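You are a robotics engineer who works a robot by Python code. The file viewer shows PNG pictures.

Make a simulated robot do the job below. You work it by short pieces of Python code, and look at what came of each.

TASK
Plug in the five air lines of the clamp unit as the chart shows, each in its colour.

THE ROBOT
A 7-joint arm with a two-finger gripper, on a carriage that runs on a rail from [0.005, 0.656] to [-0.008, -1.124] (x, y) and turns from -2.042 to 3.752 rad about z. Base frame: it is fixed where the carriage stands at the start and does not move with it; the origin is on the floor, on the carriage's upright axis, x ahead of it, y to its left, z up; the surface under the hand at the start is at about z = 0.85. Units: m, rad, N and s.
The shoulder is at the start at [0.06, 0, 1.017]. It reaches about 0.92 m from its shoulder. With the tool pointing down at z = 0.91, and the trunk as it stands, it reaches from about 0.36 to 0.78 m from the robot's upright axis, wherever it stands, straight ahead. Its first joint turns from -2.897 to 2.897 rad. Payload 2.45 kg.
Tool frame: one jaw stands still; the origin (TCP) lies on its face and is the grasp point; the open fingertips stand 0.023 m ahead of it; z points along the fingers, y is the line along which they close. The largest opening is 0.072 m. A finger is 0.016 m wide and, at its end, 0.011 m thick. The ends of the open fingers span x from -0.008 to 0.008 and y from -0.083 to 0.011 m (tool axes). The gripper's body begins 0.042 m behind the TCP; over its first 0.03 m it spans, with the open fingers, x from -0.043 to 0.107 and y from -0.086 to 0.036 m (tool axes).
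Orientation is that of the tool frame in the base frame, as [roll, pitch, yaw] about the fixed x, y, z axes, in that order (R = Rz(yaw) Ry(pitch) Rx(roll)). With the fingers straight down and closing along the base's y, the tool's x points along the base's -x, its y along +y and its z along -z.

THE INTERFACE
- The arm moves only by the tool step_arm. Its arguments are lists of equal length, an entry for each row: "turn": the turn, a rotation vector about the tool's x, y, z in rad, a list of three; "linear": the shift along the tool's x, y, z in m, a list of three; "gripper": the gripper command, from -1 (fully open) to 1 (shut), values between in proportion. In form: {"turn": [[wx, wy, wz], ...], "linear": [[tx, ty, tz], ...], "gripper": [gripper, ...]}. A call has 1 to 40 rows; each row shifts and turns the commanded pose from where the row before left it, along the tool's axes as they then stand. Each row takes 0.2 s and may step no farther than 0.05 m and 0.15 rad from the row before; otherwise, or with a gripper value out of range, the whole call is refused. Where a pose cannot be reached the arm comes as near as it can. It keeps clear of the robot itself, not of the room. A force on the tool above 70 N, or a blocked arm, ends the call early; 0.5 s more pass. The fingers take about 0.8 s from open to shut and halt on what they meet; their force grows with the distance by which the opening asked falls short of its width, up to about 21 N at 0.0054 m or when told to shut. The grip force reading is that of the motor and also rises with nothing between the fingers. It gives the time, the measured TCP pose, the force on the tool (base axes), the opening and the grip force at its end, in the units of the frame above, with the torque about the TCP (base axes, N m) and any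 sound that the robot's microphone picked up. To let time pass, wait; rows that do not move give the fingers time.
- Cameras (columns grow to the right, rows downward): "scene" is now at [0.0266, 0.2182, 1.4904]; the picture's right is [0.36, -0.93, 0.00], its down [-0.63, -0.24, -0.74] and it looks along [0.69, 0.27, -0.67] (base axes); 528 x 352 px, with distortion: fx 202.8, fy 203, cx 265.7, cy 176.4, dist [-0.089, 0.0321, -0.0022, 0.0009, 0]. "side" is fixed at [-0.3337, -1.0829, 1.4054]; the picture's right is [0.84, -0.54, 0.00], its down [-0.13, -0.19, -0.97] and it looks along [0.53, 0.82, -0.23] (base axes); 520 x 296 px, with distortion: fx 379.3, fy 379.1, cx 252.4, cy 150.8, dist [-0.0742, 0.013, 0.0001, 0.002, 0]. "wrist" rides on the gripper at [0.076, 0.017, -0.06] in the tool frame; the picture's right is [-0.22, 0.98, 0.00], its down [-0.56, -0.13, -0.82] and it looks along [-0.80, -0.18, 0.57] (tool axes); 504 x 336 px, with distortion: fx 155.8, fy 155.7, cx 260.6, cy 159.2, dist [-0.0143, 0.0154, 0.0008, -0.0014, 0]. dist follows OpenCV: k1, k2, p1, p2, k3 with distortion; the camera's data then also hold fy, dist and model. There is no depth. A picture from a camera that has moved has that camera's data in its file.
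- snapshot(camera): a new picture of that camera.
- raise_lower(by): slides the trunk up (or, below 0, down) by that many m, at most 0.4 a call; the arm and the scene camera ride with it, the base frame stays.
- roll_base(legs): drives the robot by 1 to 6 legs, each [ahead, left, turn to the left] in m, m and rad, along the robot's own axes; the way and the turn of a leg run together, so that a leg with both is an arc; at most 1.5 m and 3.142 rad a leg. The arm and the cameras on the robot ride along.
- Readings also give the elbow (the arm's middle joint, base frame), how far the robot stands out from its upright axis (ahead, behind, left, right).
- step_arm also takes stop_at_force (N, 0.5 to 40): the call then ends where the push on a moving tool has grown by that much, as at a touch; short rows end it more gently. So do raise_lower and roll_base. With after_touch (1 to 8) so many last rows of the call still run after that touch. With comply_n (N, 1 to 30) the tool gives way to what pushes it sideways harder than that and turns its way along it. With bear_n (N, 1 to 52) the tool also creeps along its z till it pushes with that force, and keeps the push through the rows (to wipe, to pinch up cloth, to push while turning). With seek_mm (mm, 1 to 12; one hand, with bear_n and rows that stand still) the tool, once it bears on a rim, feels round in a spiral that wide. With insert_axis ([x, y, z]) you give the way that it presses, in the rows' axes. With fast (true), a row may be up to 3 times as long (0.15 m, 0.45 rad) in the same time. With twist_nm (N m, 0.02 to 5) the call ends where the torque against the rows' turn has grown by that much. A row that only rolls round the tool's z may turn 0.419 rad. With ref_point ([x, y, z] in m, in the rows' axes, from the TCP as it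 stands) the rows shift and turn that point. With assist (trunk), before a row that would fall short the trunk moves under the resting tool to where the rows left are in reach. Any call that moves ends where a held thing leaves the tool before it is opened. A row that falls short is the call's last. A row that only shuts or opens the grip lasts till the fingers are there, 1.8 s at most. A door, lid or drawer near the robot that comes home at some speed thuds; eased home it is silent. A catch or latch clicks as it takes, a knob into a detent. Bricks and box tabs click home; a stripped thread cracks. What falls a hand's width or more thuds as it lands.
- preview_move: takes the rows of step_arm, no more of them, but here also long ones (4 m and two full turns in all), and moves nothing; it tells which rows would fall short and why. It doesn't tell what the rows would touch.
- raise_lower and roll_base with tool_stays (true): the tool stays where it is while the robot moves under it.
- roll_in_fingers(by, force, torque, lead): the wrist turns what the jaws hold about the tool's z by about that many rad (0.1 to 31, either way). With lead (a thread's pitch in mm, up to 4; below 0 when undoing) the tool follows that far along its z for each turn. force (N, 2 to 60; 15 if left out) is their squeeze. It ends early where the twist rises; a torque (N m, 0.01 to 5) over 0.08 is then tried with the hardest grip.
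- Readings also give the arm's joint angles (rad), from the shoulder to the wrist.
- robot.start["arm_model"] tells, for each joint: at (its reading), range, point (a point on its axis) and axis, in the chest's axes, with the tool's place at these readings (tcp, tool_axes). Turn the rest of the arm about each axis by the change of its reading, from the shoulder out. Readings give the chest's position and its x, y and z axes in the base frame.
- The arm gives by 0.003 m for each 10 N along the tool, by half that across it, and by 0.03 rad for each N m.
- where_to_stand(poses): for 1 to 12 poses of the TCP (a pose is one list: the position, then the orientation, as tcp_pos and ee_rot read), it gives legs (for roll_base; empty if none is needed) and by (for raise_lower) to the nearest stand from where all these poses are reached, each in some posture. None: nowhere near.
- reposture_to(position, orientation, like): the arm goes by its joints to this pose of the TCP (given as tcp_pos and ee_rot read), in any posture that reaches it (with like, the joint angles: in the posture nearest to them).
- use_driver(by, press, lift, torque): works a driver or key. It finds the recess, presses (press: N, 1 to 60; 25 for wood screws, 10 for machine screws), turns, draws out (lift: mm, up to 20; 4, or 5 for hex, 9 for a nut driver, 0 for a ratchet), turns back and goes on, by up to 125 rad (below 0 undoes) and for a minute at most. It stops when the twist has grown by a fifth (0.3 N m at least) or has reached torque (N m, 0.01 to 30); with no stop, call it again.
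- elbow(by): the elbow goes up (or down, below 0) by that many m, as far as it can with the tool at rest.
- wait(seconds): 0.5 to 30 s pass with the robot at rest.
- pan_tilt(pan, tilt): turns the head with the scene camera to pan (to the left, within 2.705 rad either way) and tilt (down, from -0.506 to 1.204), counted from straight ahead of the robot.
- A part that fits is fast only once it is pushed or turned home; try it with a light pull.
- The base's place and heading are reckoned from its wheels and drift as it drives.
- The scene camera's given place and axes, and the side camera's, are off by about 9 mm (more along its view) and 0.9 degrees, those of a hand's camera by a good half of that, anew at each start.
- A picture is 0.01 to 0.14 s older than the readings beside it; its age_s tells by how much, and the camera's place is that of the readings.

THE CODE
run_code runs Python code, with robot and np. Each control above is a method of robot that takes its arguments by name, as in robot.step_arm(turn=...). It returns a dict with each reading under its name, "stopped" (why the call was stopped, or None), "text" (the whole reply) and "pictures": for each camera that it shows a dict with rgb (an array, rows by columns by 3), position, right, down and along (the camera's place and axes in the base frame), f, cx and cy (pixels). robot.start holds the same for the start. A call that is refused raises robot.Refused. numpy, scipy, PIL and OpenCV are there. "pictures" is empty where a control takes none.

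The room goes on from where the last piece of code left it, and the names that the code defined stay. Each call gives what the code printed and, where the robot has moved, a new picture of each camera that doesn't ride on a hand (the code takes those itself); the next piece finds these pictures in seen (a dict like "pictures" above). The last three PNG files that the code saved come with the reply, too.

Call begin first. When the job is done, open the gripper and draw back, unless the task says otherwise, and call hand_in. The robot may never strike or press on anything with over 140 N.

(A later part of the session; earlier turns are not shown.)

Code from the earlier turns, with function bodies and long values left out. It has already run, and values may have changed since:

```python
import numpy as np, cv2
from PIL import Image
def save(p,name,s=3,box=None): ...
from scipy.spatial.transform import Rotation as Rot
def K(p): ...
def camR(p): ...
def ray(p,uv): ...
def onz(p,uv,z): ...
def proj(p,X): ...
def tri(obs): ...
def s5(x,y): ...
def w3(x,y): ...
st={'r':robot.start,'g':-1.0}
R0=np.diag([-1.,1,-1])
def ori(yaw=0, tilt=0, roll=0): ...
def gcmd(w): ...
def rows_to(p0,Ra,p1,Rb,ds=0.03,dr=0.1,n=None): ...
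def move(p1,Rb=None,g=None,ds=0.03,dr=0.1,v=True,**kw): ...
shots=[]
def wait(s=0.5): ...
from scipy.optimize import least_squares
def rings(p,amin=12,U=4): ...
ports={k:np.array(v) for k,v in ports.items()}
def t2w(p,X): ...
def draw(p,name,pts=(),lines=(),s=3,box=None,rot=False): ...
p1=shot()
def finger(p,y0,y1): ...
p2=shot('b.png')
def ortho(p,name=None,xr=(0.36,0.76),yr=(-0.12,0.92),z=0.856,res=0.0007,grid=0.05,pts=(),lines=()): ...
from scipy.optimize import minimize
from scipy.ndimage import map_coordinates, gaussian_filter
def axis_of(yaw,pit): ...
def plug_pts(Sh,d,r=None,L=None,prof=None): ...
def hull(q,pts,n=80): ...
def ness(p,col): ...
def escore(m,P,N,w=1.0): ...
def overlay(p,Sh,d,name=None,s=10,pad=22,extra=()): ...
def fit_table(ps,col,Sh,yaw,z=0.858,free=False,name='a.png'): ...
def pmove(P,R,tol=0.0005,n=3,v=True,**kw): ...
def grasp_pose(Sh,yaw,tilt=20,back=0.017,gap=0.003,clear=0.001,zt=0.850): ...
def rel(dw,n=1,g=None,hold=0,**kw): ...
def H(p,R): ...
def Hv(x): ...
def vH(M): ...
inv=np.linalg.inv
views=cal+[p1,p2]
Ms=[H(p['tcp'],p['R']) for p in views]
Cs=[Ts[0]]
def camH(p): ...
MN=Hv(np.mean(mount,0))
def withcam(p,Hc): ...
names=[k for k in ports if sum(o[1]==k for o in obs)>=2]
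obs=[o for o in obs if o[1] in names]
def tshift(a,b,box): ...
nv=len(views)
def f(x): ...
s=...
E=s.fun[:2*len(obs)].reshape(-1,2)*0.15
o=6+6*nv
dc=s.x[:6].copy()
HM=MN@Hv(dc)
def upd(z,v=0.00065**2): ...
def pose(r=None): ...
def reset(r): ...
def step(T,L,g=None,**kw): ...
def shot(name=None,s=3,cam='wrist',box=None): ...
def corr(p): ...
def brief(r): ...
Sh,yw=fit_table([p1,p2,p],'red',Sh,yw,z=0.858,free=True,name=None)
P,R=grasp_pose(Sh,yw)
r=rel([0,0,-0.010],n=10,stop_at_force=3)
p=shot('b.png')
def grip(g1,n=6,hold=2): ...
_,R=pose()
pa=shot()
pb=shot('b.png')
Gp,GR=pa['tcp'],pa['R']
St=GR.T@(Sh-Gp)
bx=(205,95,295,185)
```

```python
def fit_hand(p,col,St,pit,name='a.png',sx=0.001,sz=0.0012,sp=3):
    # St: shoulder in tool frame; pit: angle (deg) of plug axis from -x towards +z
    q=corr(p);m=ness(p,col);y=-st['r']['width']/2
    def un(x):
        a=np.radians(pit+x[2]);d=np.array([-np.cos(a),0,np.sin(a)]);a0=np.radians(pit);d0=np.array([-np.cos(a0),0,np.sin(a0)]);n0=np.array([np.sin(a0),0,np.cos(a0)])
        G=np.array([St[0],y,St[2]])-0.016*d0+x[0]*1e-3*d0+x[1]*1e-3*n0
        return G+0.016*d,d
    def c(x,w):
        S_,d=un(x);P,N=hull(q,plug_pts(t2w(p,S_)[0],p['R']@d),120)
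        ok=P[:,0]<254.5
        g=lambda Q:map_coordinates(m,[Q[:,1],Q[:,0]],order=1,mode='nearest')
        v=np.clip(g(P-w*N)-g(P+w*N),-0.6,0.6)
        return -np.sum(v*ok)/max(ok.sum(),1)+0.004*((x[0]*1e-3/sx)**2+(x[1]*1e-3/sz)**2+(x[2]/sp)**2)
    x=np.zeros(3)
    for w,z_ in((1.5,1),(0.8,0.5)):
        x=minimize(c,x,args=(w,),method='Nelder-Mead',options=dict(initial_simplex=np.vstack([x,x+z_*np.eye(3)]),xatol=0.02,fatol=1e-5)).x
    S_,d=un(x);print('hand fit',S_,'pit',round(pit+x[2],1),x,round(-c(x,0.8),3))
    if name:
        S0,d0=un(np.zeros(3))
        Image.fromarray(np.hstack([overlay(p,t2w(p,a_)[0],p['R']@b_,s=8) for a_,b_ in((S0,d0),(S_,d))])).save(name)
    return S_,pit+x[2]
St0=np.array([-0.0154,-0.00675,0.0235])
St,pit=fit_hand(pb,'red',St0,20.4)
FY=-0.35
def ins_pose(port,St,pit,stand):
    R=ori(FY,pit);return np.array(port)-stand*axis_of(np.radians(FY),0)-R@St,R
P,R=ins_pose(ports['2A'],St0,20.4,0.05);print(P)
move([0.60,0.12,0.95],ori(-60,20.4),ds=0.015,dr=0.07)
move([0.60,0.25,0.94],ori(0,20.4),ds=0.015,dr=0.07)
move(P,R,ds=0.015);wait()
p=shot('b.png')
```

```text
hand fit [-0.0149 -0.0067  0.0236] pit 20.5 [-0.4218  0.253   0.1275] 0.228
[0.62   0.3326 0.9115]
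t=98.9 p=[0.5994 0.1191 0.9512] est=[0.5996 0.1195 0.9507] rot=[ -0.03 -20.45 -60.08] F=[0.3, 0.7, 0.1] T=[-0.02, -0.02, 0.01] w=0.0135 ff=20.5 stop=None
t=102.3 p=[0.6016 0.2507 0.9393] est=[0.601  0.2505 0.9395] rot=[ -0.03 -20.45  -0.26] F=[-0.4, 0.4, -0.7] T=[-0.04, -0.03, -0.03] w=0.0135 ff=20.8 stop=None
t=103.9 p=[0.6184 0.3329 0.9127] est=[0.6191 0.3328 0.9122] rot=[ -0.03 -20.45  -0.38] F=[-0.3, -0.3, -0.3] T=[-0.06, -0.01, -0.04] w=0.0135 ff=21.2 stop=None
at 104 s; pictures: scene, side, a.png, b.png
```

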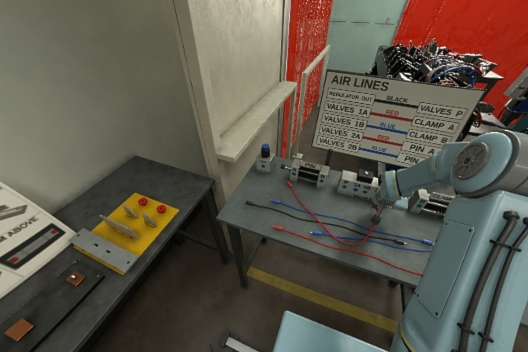

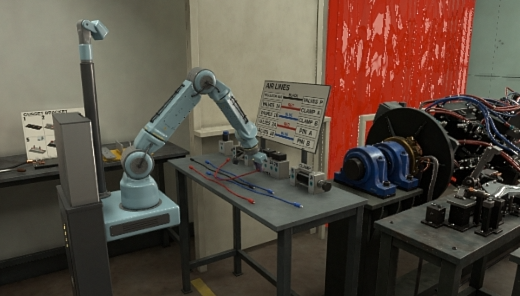

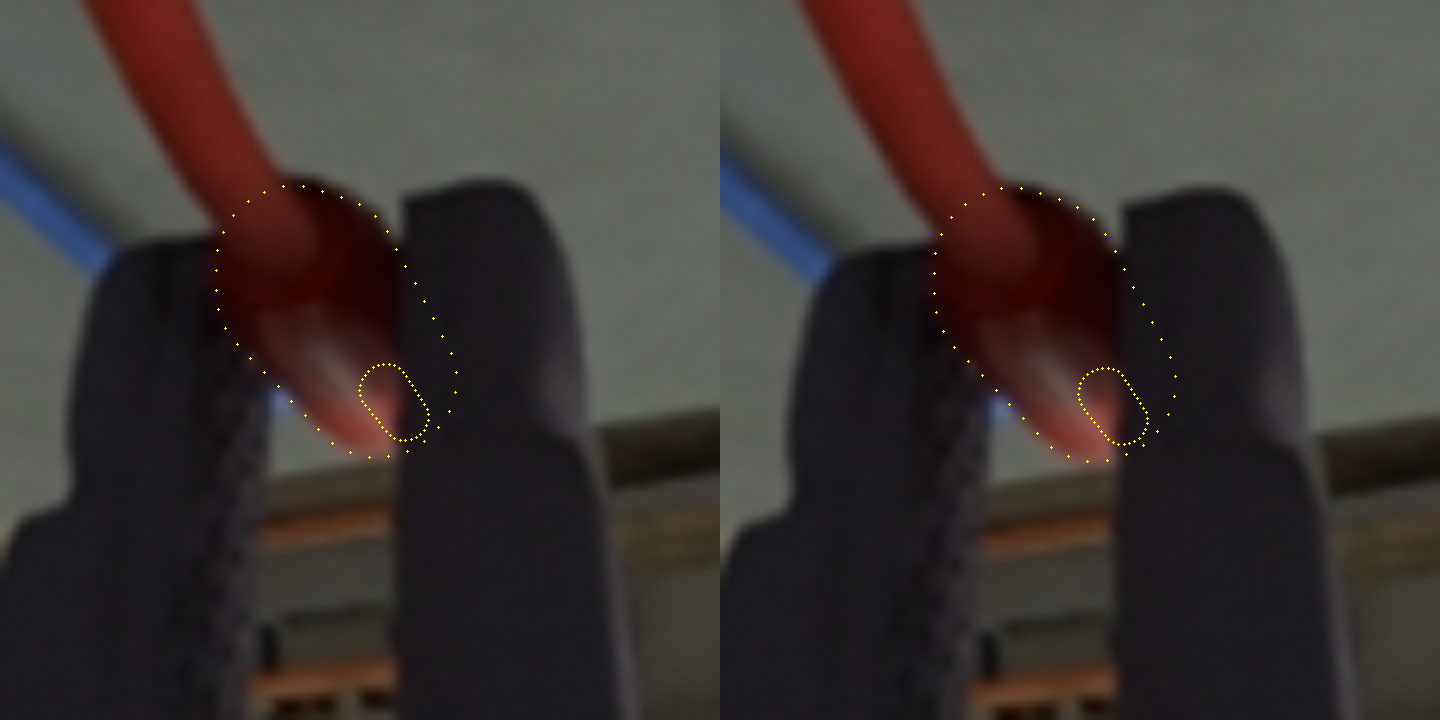

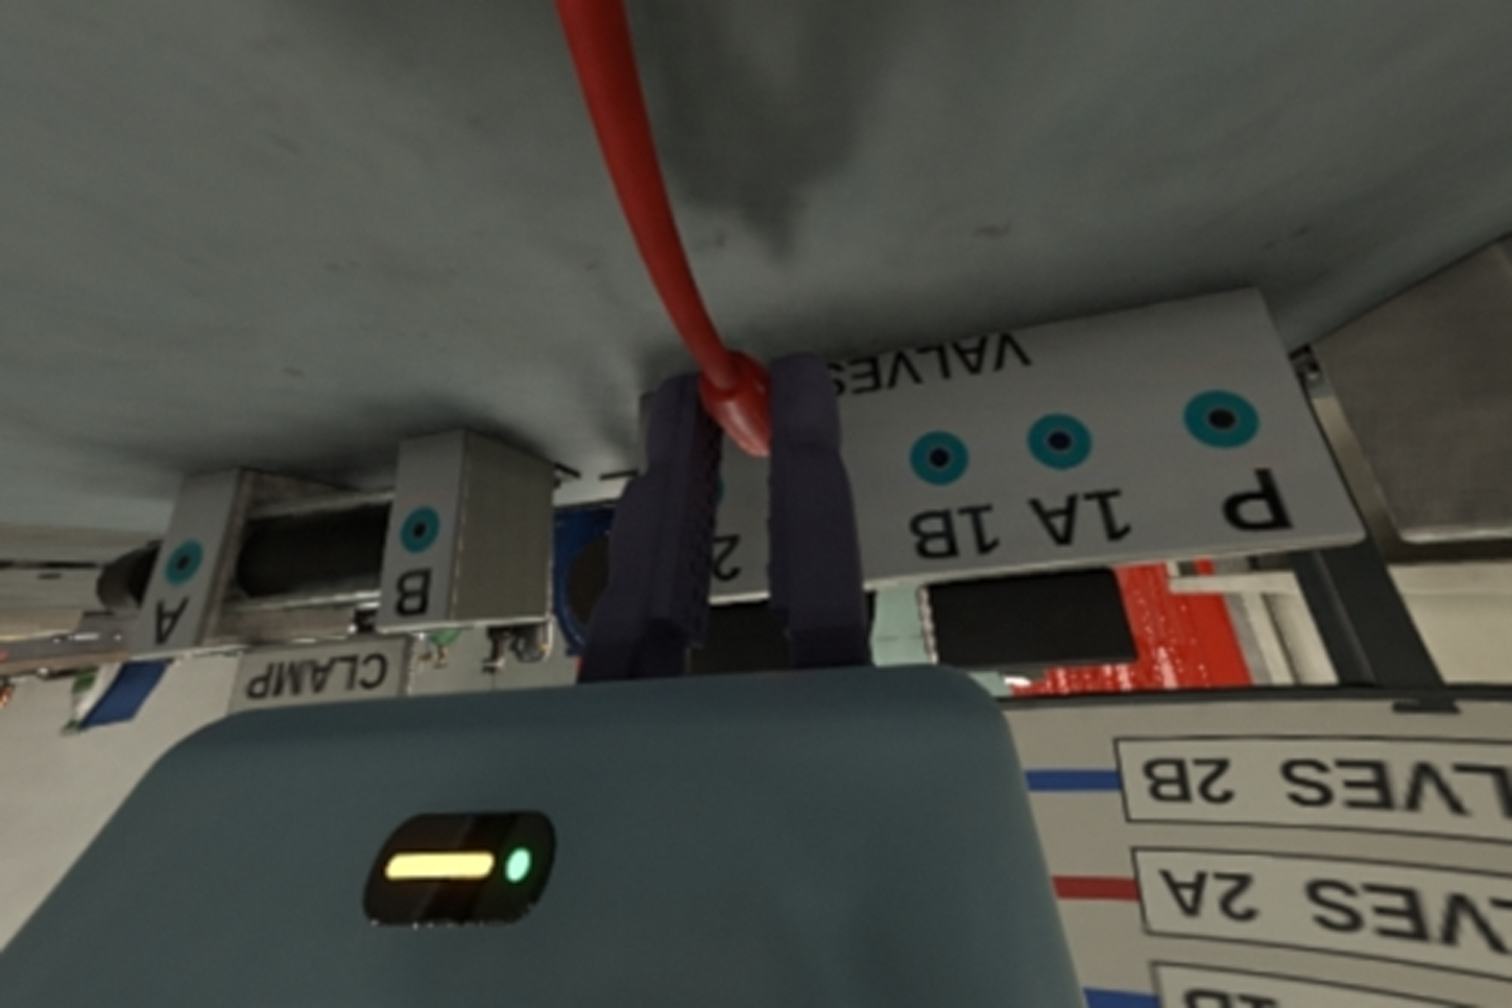

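```python
def localize(p,sp=0.0015,v=True,gate=5):
    q=corr(p);D=[d for d in rings(p) if d['res']<0.035];ob=[]
    for k,X in ports.items():
        if ((X-q['position'])@q['along'])<0.03: continue
        uv=proj(q,X)[0];c=[d for d in D if np.linalg.norm(d['uv']-uv)<gate]
        if len(c)==1: ob.append((k,c[0]))
    if not ob: print('no rings');return None
    def Hx(x): return H(p['tcp']+x[:3],Rot.from_rotvec(x[3:]).as_matrix()@p['R'])
    th=np.linspace(0,2*np.pi,24,endpoint=False);a=axis_of(np.radians(FY+90),0)
    circ=RR*(np.outer(np.cos(th),a)+np.outer(np.sin(th),[0,0,1]))
    def cen(q,X): return np.array(cv2.fitEllipse(proj(q,X+circ).astype(np.float32))[0])
    bias={k:cen(q,ports[k])-proj(q,ports[k])[0] for k,d in ob}
    def f(x):
        q=withcam(p,Hx(x)@HM)
        return np.concatenate([(proj(q,ports[k])[0]+bias[k]-d['uv'])/(0.2+1.0*np.linalg.norm(ports[k]-p['tcp'])) for k,d in ob]+[x[:3]/sp,x[3:]/0.0012])
    s=least_squares(f,np.zeros(6),x_scale=0.001)
    if v: print('loc',[k for k,d in ob],'dx mm',np.round(s.x[:3]*1000,2),'rot',np.round(s.x[3:]*1000,1),'res',np.round(s.fun[:-6],1))
    M=Hx(s.x);p['tcp'],p['R']=M[:3,3],M[:3,:3];p['Hc']=M@HM
    st['est']=p['tcp'].copy();st['var']=0.00025**2
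    return s.x
RR=0.009
localize(p)
St,pit=fit_hand(p,'red',St0,20.4,name=None)
St=(St+St0)/2;pit=20.4
P,R=ins_pose(ports['2A'],St,pit,0.018)
move(P,None,ds=0.01);wait();p=shot('b.png');localize(p)
print('shoulder-port mm',1000*(t2w(p,St)[0]-ports['2A']))
```

```text
loc ['cA', 'cB', '1B', '1A', 'P'] dx mm [-0.34 -0.74 -0.38] rot [-0.1  0.   0.1] res [ 0.1  0.1 -0.1  0.2 -0.1 -0.5 -0.1  0.   0.1  0.3]
hand fit [-0.0147 -0.0067  0.023 ] pit 19.5 [-0.8225  0.0062 -0.8732] 0.258
t=105.7 p=[0.651  0.3331 0.9105] est=[0.6521 0.3326 0.9111] rot=[  0.09 -20.45  -0.38] F=[-0.4, -0.8, -0.4] T=[-0.01, -0.03, 0.0] w=0.0135 ff=20.3 stop=None
loc ['cA', 'cB', '1B', '1A', 'P'] dx mm [-0.03  0.49 -0.87] rot [-0.   0.   0.8] res [ 0.7  0.2 -0.5  0.2 -0.1 -0.3 -0.1 -0.   0.2  0.1]
shoulder-port mm [-18.3131   0.9305  -1.3753]
at 106 s; pictures: scene, side, b.png
```

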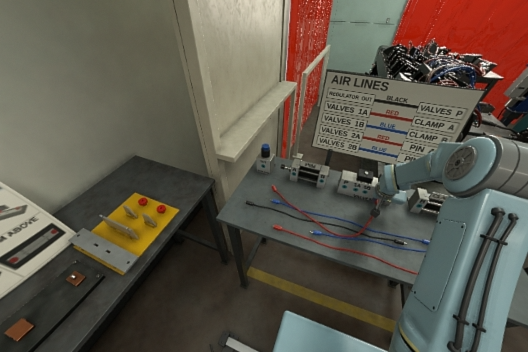

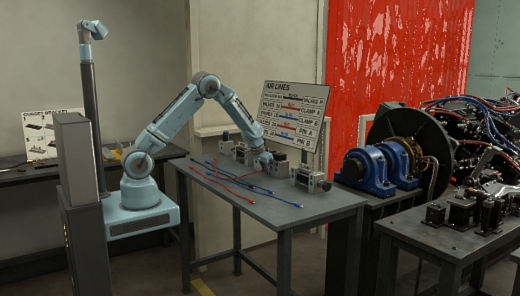

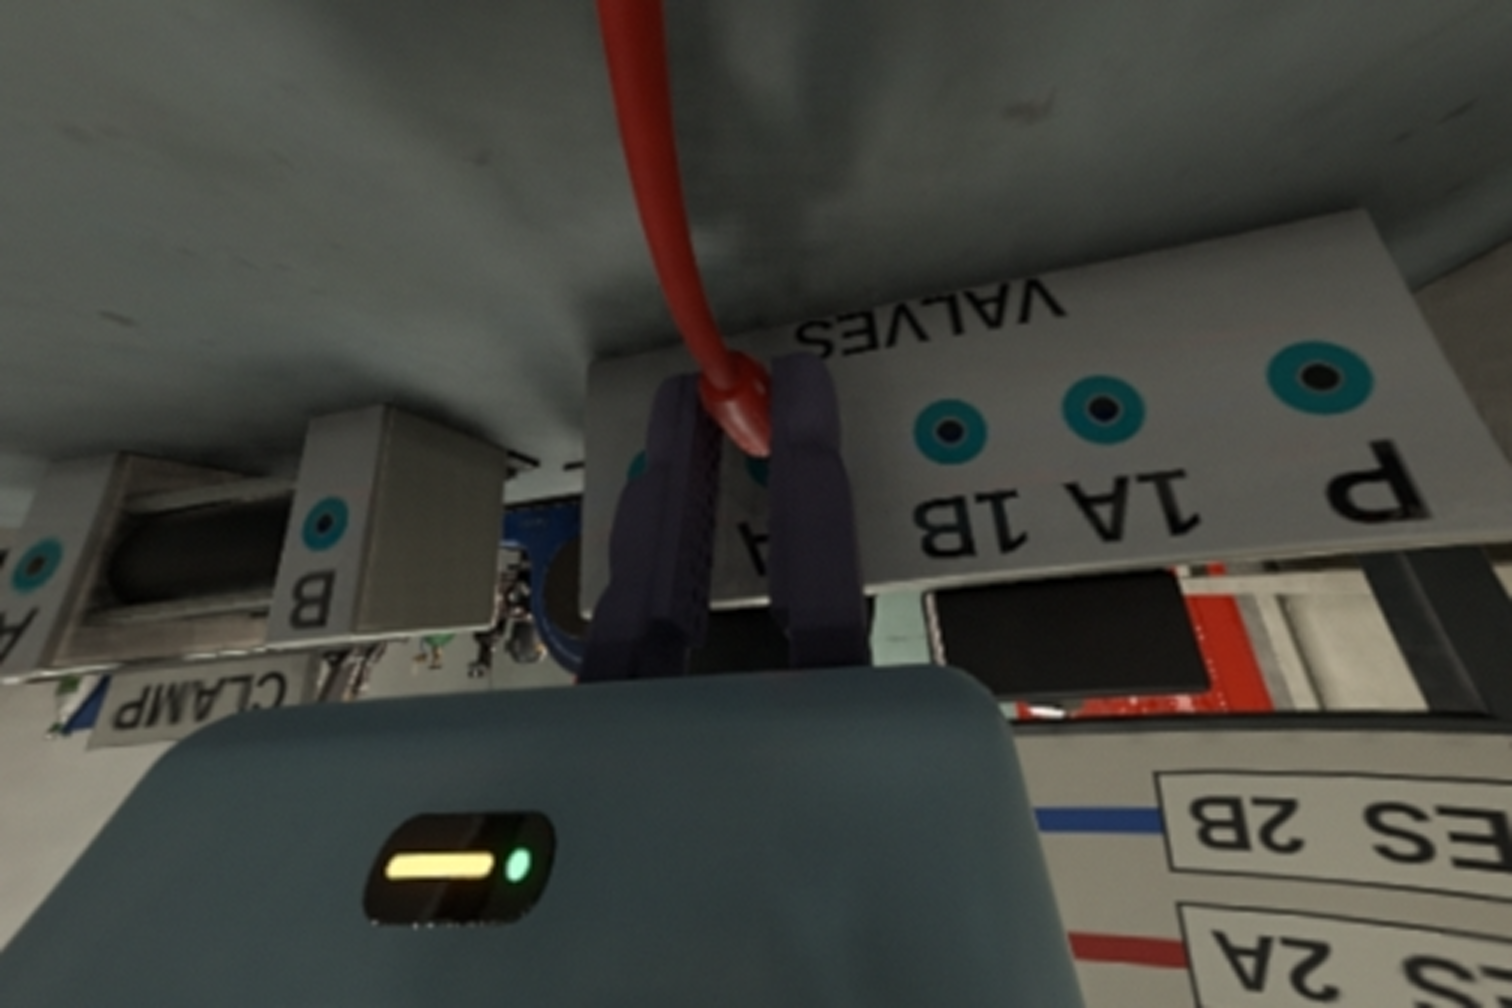

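```python
def mf(r): return np.array(r.get('mean force',r['wrist_force']))
def err(port,St):
    p_,R_=pose();return 1000*(p_+R_@St-ports[port])
e=err('2A',St)/1000
rel([0.003,-e[1],-e[2]]);wait();p=shot();localize(p);print(err('2A',St))
F0=mf(wait(0.5));print(F0)
for i in range(9):
    r=rel([0.0015,0,0],hold=3);print(i,np.round(err('2A',St),1),mf(r)-F0,r['ft_torque'],r['stopped'],{k:v for k,v in r.items() if 'sound' in k})
    if np.linalg.norm(mf(r)-F0)>6: break
p=shot('b.png');localize(p);print(err('2A',St))
```

```text
loc ['cB', '1B', '1A', 'P'] dx mm [ 0.2  -0.11  0.36] rot [ 0.3 -0.  -0.2] res [-0.1 -0.1  0.1 -0.5 -0.1  0.3  0.1  0.3]
[-14.8703   0.0573   0.5534]
[-0.14 -0.1  -0.01]
0 [-13.4  -0.    0.4] [ 0.13 -0.26 -0.41] [0.01, -0.03, 0.01] None {}
1 [-12.1   0.2   0.5] [-0.95  0.4   0.82] [0.01, -0.04, 0.02] None {}
2 [-10.7   0.2   0.8] [-1.84  0.41  0.13] [0.01, 0.02, -0.03] None {}
3 [-9.7  0.3  1.4] [-3.58  0.62  0.07] [0.02, 0.04, -0.05] None {}
4 [-8.1  0.1  0.1] [-3.85  0.6  -0.14] [0.05, 0.09, -0.04] None {}
5 [-7.6  0.2  0.1] [-5.73  0.35 -0.13] [0.01, 0.07, -0.05] None {}
6 [-7.1  1.1  1.2] [-6.26 -0.13 -0.41] [-0.01, 0.12, -0.07] None {}
loc ['cB', '1B', '1A', 'P'] dx mm [ 0.29 -0.61 -0.  ] rot [-0.1  0.  -0.7] res [-0.4  0.2  0.5 -0.6  0.1  0.3 -0.4  0.2]
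[-6.9156  0.3666  0.8481]
at 114 s; pictures: scene, side, b.png
```

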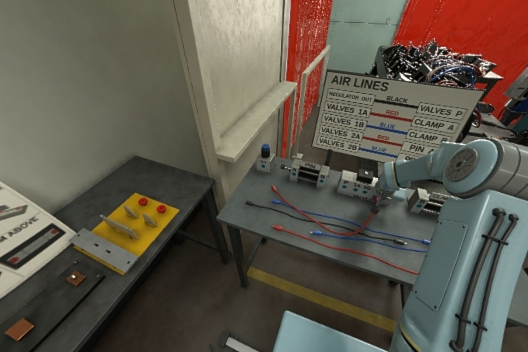

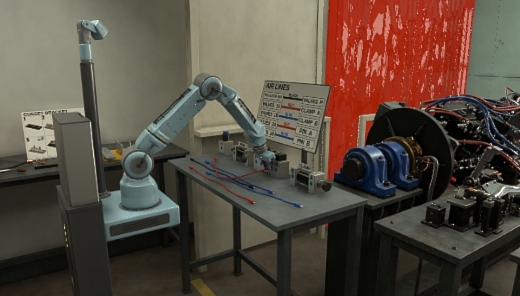

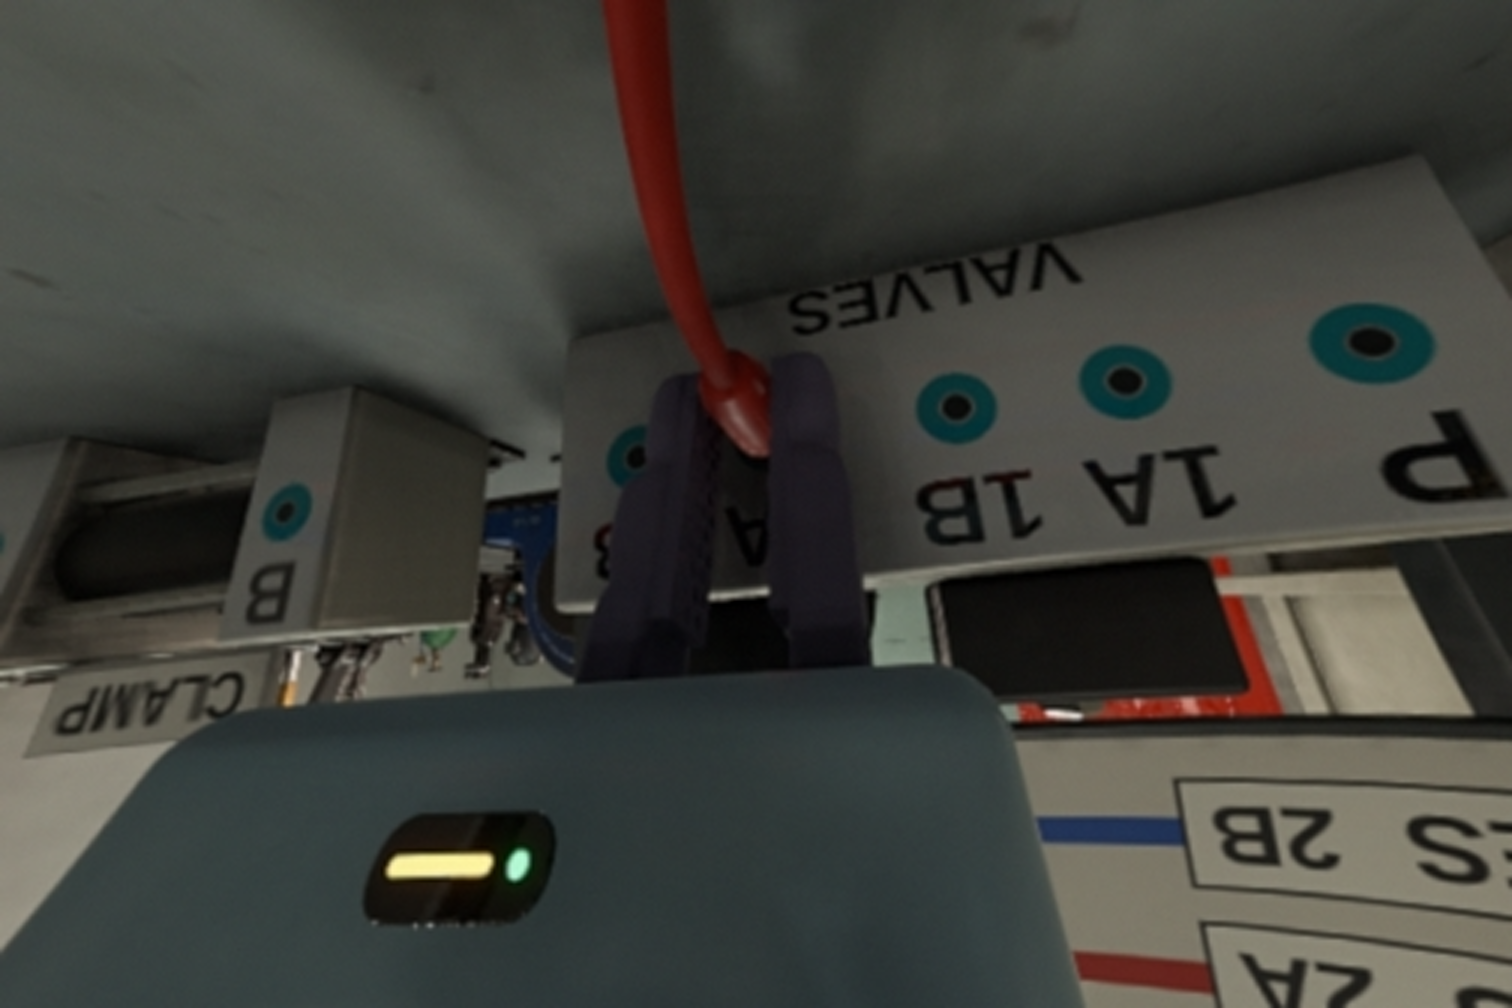

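```python
def extra(r): return {k:v for k,v in r.items() if k not in robot.start and k not in('pictures',"joints allow a turn about the tool's z of",'mean force')}
for i in range(10):
    r=rel([0.0012,0,0],hold=3);p=shot();localize(p,v=False);print(i,np.round(err('2A',St),1),mf(r)-F0,r['ft_torque'],r['stopped'],extra(r))
    if np.linalg.norm(mf(r)-F0)>17: break
print(r['text'])
p=shot('b.png');fit_hand(p,'red',St,pit)
```

```text
0 [-6.2  0.5  0.9] [-8.05 -0.47 -1.67] [0.0, 0.22, -0.05] None {}
1 [-5.7  0.4  1. ] [-10.71  -0.19  -1.76] [-0.01, 0.27, -0.08] None {}
2 [-5.3  0.4  0.9] [-12.08   0.57  -0.35] [-0.01, 0.2, -0.1] None {}
3 [-2.7  0.4  1. ] [-9.76 -0.12 -0.66] [0.04, 0.19, -0.06] None {}
4 [-1.5  0.3  1. ] [-10.09   0.35  -0.76] [0.04, 0.17, -0.07] None {'heard': 'snap'}
5 [-1.1  0.4  1. ] [-11.97  -0.36  -1.84] [0.0, 0.29, -0.07] None {}
6 [-1.   0.4  1. ] [-16.02  -0.34   0.42] [-0.03, 0.27, -0.14] None {}
7 [-1.   0.3  1. ] [-17.61  -1.06   0.4 ] [-0.02, 0.28, -0.11] None {}
t: 121.3
tcp_pos: [0.6686, 0.3325, 0.9135]
ee_rot: [3.14, 0.342, 3.131]
wrist_force: [-18.7, -1.0, 0.4]
mean force: [-17.75, -1.16, 0.39]
ft_torque: [-0.02, 0.28, -0.11]
width: 0.0135
finger_force: 20.5
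joint angles: [0.176, 0.744, 0.237, 1.662, -0.501, 0.501, 0.169]
elbow: [0.3626, 0.2998, 1.2916]
joints allow a turn about the tool's z of: [4.363, -3.491]
trunk travel left (down, up): [-0.5, 0.09]
robot x, y, heading: [0.0016, 0.3433, -0.002]
stands out: [0.693, 0.228, 0.523, 1.679]
chest position: [0.001, 0.3441, 1.018]
chest axes: [[1.0, -0.0016, 0.0012], [0.0016, 1.0, 0.0001], [-0.0012, -0.0001, 1.0]]
head pan, tilt: [0.37, 0.738]
hand fit [-0.0144 -0.0067  0.0226] pit 19.2 [-0.8318 -0.0793 -1.1759] 0.225
at 121 s; pictures: scene, side, b.png, a.png
```

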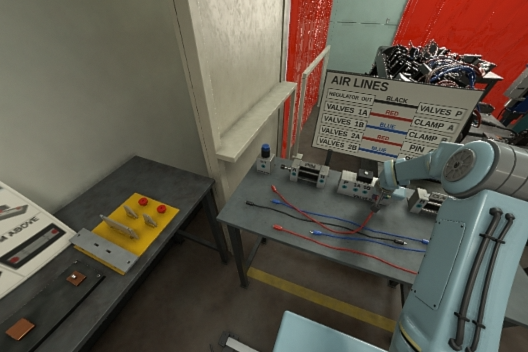

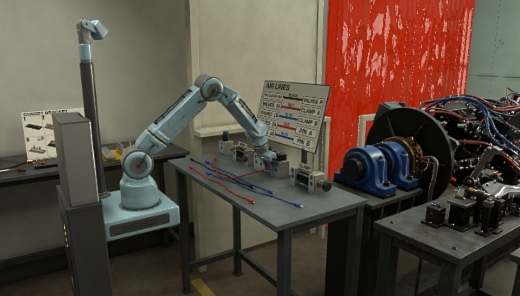

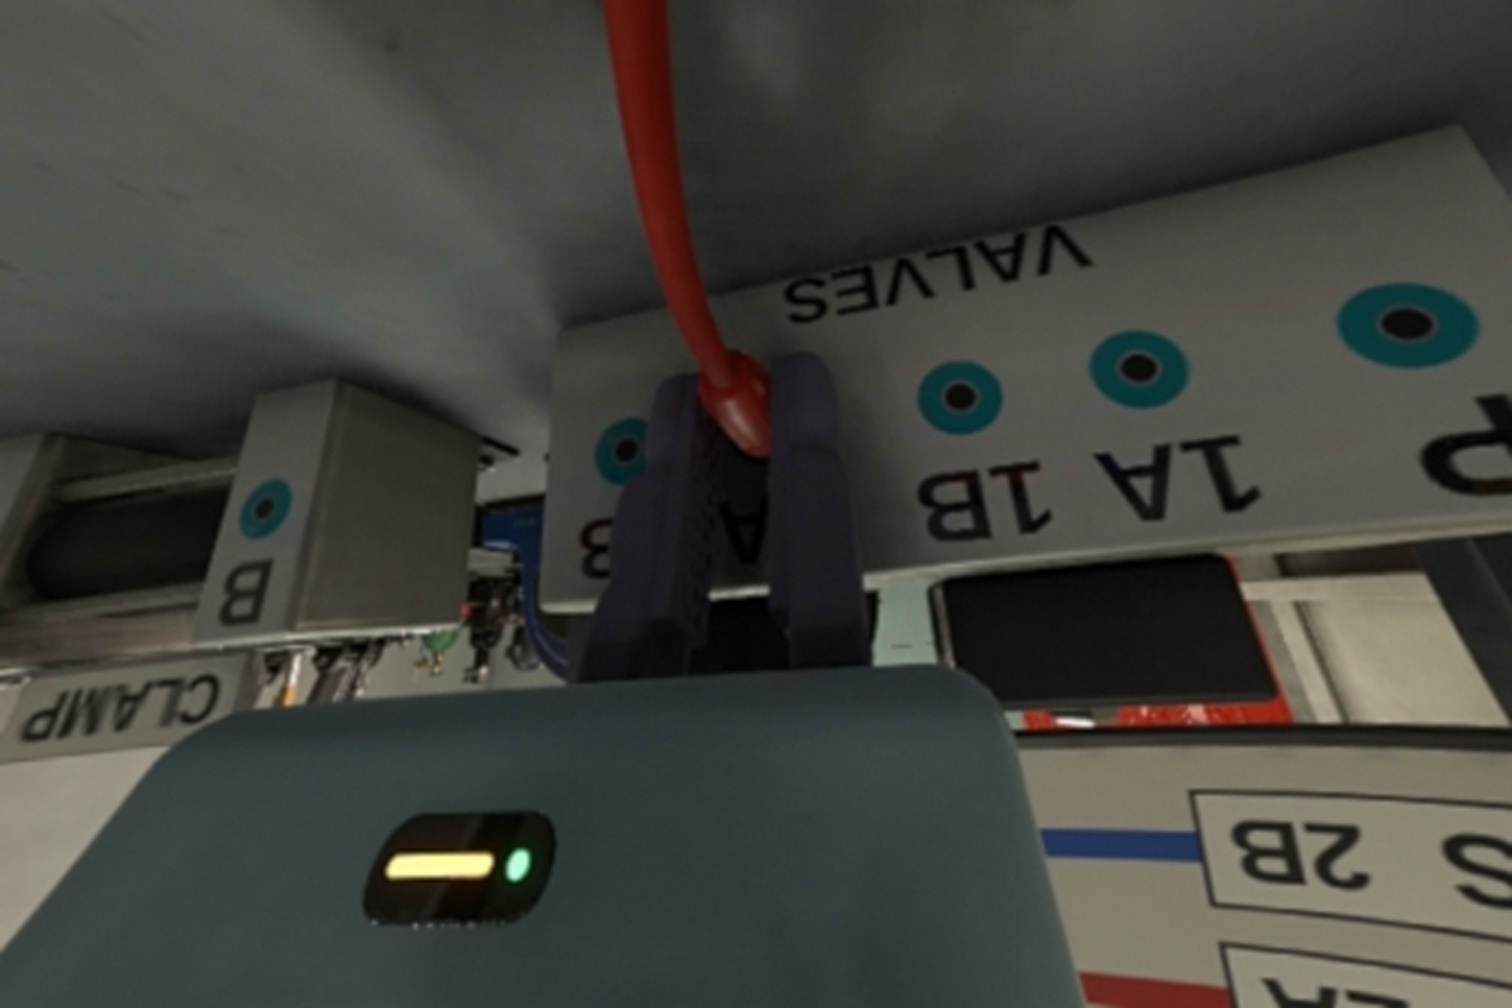

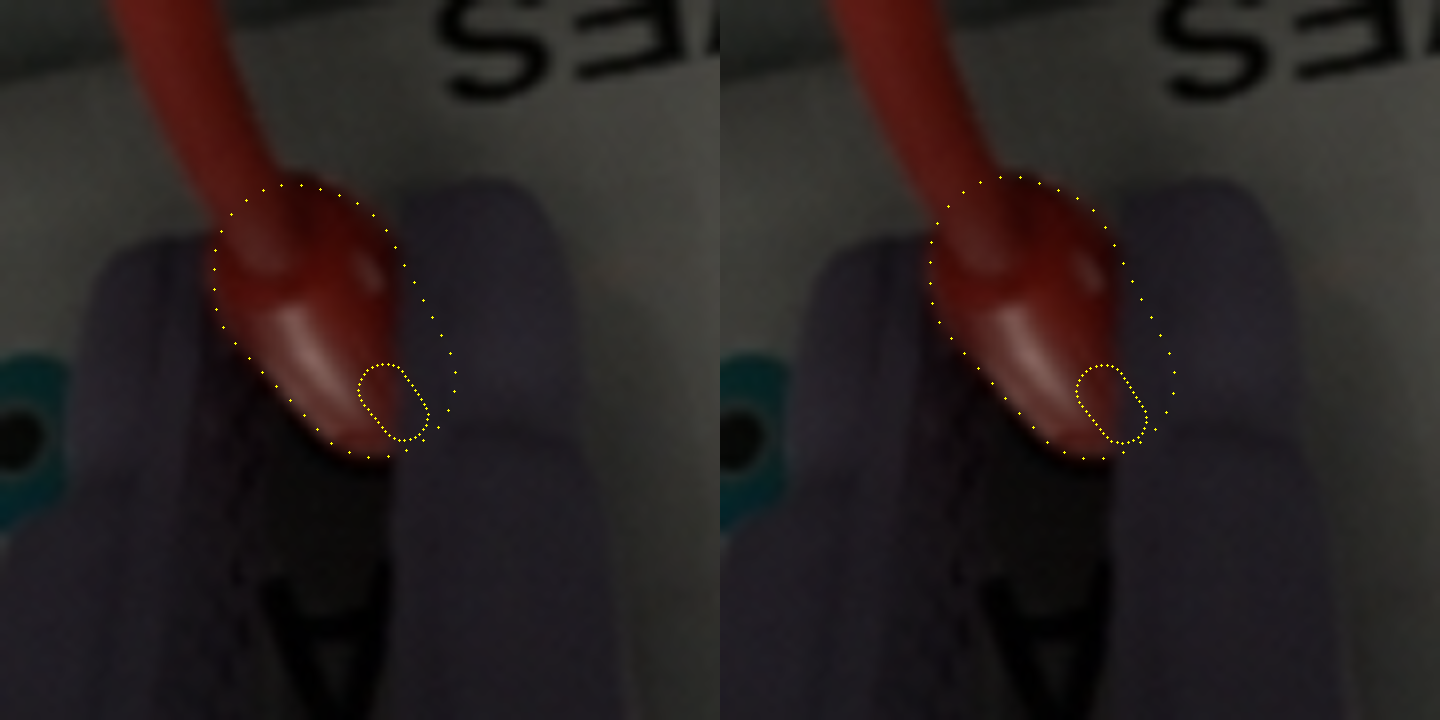

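```python
def tug(port,St,F0):
    for i in range(12):
        r=rel([-0.0015 if mf(st['r'])[0]-F0[0]<-6 else -0.001,0,0],hold=3);F=mf(r)-F0
        if F[0]>3.5: break
    p=shot();localize(p,v=False);print('tug',i,F,np.round(err(port,St),1),extra(r))
    r=rel([0.0015,0,0],hold=2);print(mf(r)-F0)
tug('2A',St,F0)
def release(w=0.021):
    grip(gcmd(w),3,2);_,R=pose()
    rel(R@[0,0.0025,0]);r=rel([-0.008,0,0.03],n=4);r=rel([-0.03,0,0.04],n=3);print(brief(r))
release()
wait();p=shot('b.png')
def overview(y=None,name='a.png',x=0.5,z=1.13):
    p_,R_=pose();y=p_[1] if y is None else y
    move([x,y,z],ori(0,-20),g=-1);wait();p=shot();ortho(p,name,xr=(0.33,0.76));return p
p=overview(0.55)
```

```text
tug 6 [ 6.93 -0.6  -2.42] [-1.1  0.4  1. ] {}
[ 2.87  0.29 -1.7 ]
t=132.4 p=[0.6305 0.3341 0.9829] est=[0.6306 0.3342 0.9832] rot=[  0.09 -20.57  -0.21] F=[-0.3, 0.1, 0.4] T=[0.05, 0.03, 0.06] w=0.0212 ff=0.1 stop=None
t=135.4 p=[0.5    0.5499 1.1305] est=[0.5    0.5499 1.1303] rot=[-0.09 20.05 -0.03] F=[-0.4, -0.2, -0.1] T=[0.01, 0.04, -0.02] w=0.0721 ff=0.0 stop=None
at 136 s; pictures: scene, side, b.png, a.png
```

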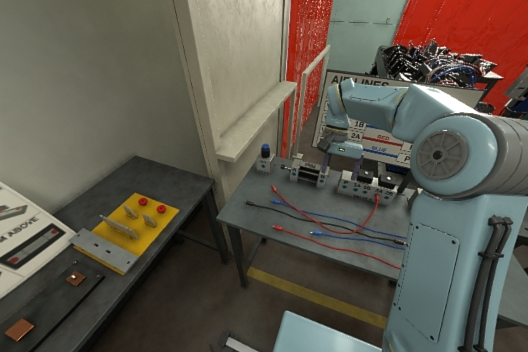

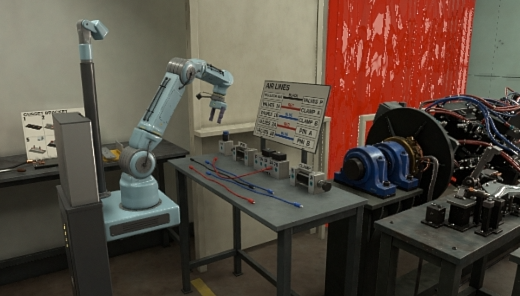

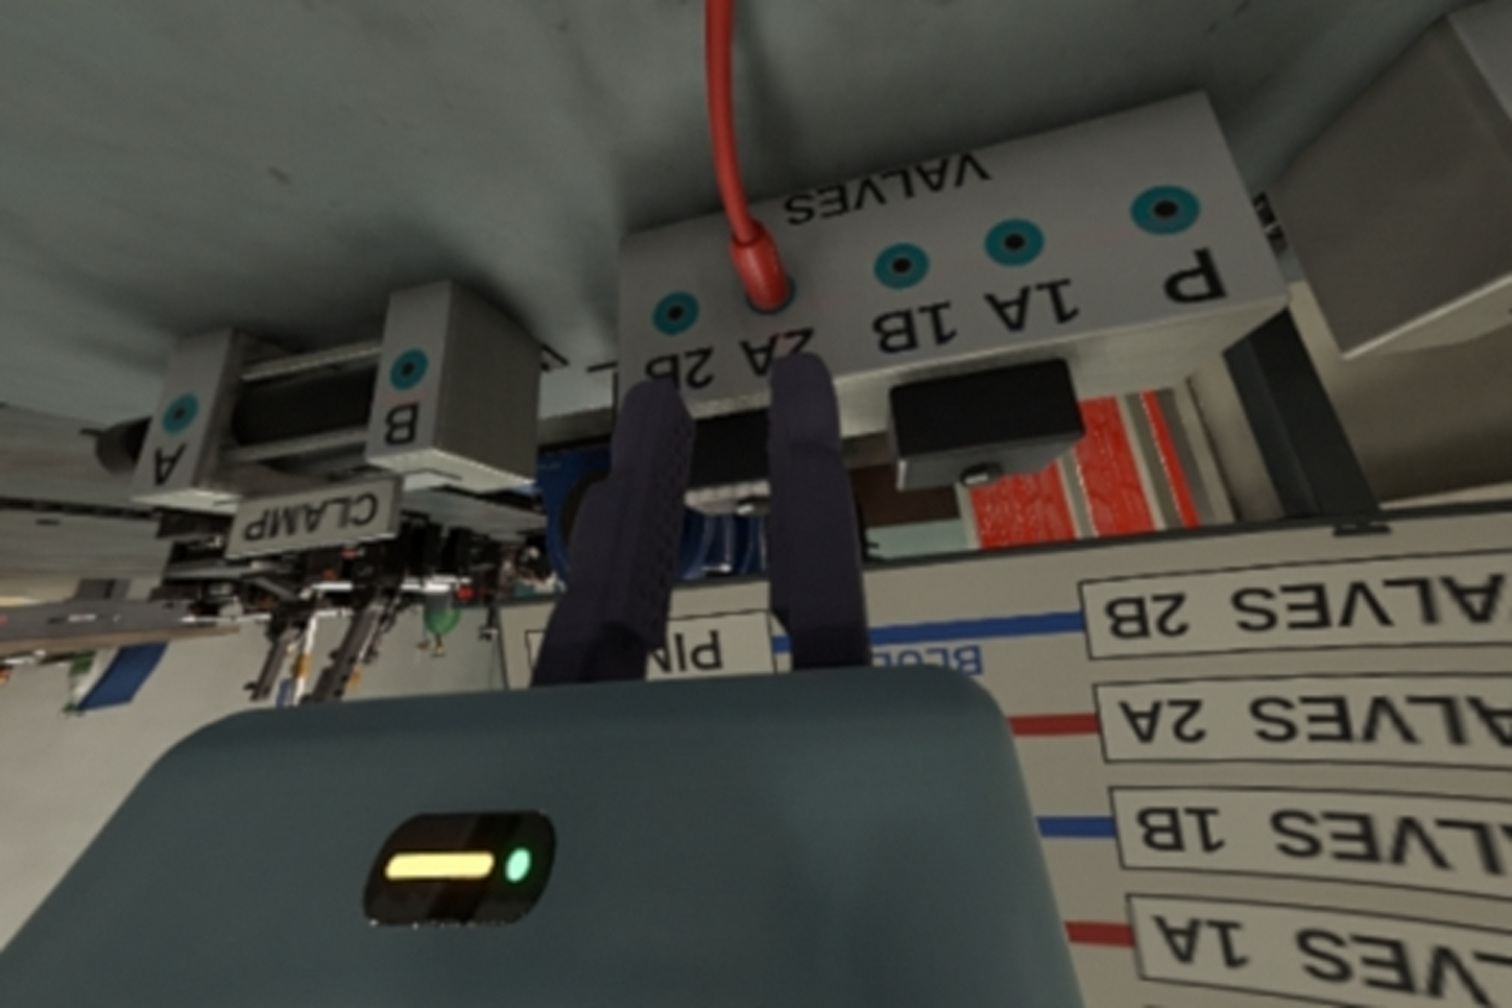

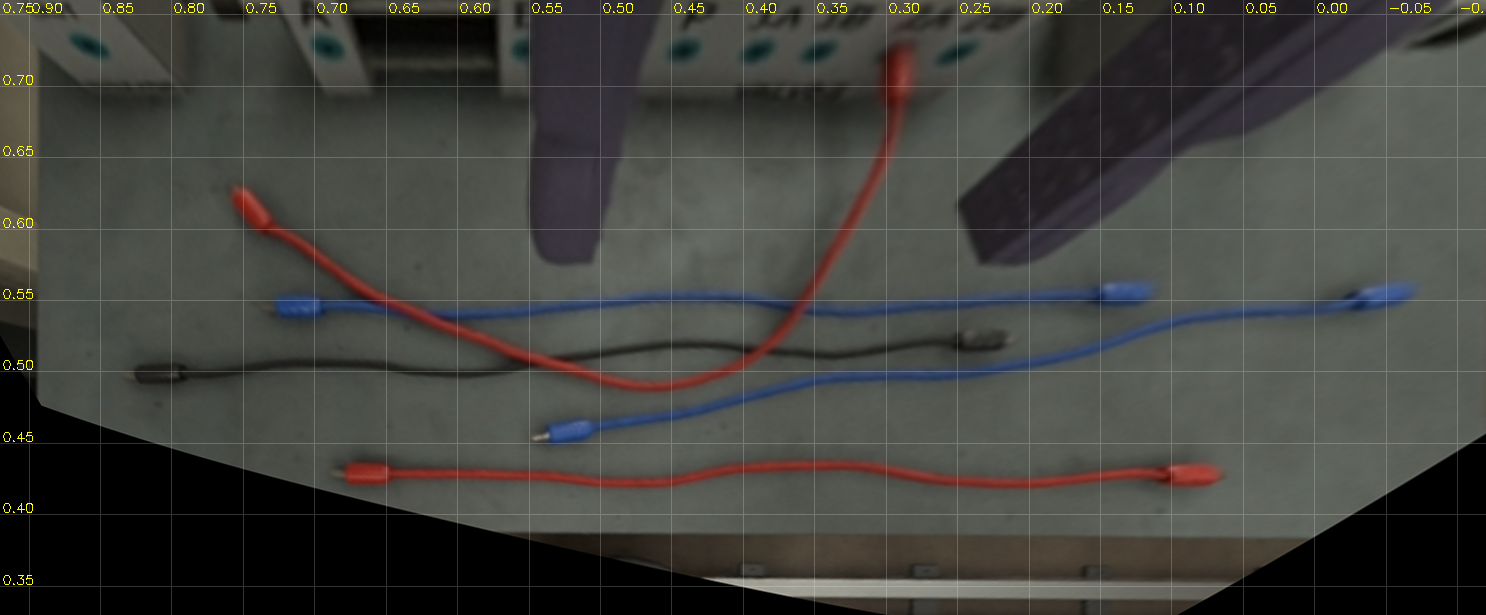

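```python
ZP=0.858
def fit5(ps,col,Sh,yaw,pit=0,name='a.png',free=True,coarse=True):
    qs=[corr(p) for p in ps];ms=[ness(p,col) for p in ps];Sh=np.array([Sh[0],Sh[1],Sh[2] if len(Sh)>2 else ZP])
    G0=Sh-0.015*axis_of(np.radians(yaw),np.radians(pit))
    def un(x):
        x=np.r_[x,0,0][:5];d=axis_of(np.radians(yaw+x[2]*2),np.radians(pit+x[4]*2));return G0+np.array([x[0],x[1],x[3]])*1e-3+0.015*d,d
    def c(x,w):
        S_,d=un(x);pts=plug_pts(S_,d)
        return -np.mean([escore(m,*hull(q,pts),w) for q,m in zip(qs,ms)])+(0.0005*(x[3]**2+x[4]**2) if len(x)>3 else 0)
    x=np.zeros(3)
    if coarse:
        g=[np.array([a,b,0.]) for a in range(-9,10,3) for b in range(-9,10,3)];x=min(g,key=lambda x:c(x,3))
    for w,sz in(((3,2.5),) if coarse else ())+((1.5,1.5),(1,0.7)):
        if free and w<2 and len(x)==3: x=np.r_[x,0,0]
        x=minimize(c,x,args=(w,),method='Nelder-Mead',options=dict(initial_simplex=np.vstack([x,x+sz*np.eye(len(x))]),xatol=0.03,fatol=1e-4)).x
    S_,d=un(x);xx=np.r_[x,0,0];print('fit',S_,'yaw',round(yaw+xx[2]*2,1),'pitch',round(pit+xx[4]*2,1),'score',round(-c(x,1),3))
    if name: Image.fromarray(np.hstack([overlay(p,S_,d,s=6) for p in ps])).save(name)
    return S_,yaw+xx[2]*2,pit+xx[4]*2
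def look(col,Sh,yaw,side=0,h=0.035):
    Sh=np.array([Sh[0],Sh[1],ZP]);d=axis_of(np.radians(yaw),0);G=Sh-0.015*d
    R=ori(yaw+side,0);P=G+R@[0,0.012,0]+[0,0,0.075]+0.005*axis_of(np.radians(yaw+side),0)
    r=move(P+[0,0,0.04],R,g=gcmd(0.034),v=False);assert not r['stopped'],r['text']
    r=move(P,R,v=False);assert not r['stopped'],r['text']
    wait();pa=shot()
    S_,y_,_=fit5([pa],col,Sh,yaw,free=False,name=None)
    P,R=grasp_pose(S_,y_);r=move(P+[0,0,h],R,g=gcmd(0.028));wait();pb=shot('b.png')
    return fit5([pa,pb],col,S_,y_,coarse=False),[pa,pb]
(Sh,yw,pt),vs=look('red',[0.625,0.755],40)
```

```text
fit [0.6209 0.7522 0.858 ] yaw 40.2 pitch 0.0 score 0.53
t=140.9 p=[0.5966 0.7456 0.9098] est=[0.5965 0.7453 0.9101] rot=[  0.15 -20.    40.43] F=[0.2, 0.0, 0.5] T=[-0.01, -0.01, -0.04] w=0.0278 ff=0.1 stop=None
fit [0.6211 0.7525 0.8572] yaw 40.5 pitch -0.1 score 0.484
at 141 s; pictures: scene, side, b.png, a.png
```

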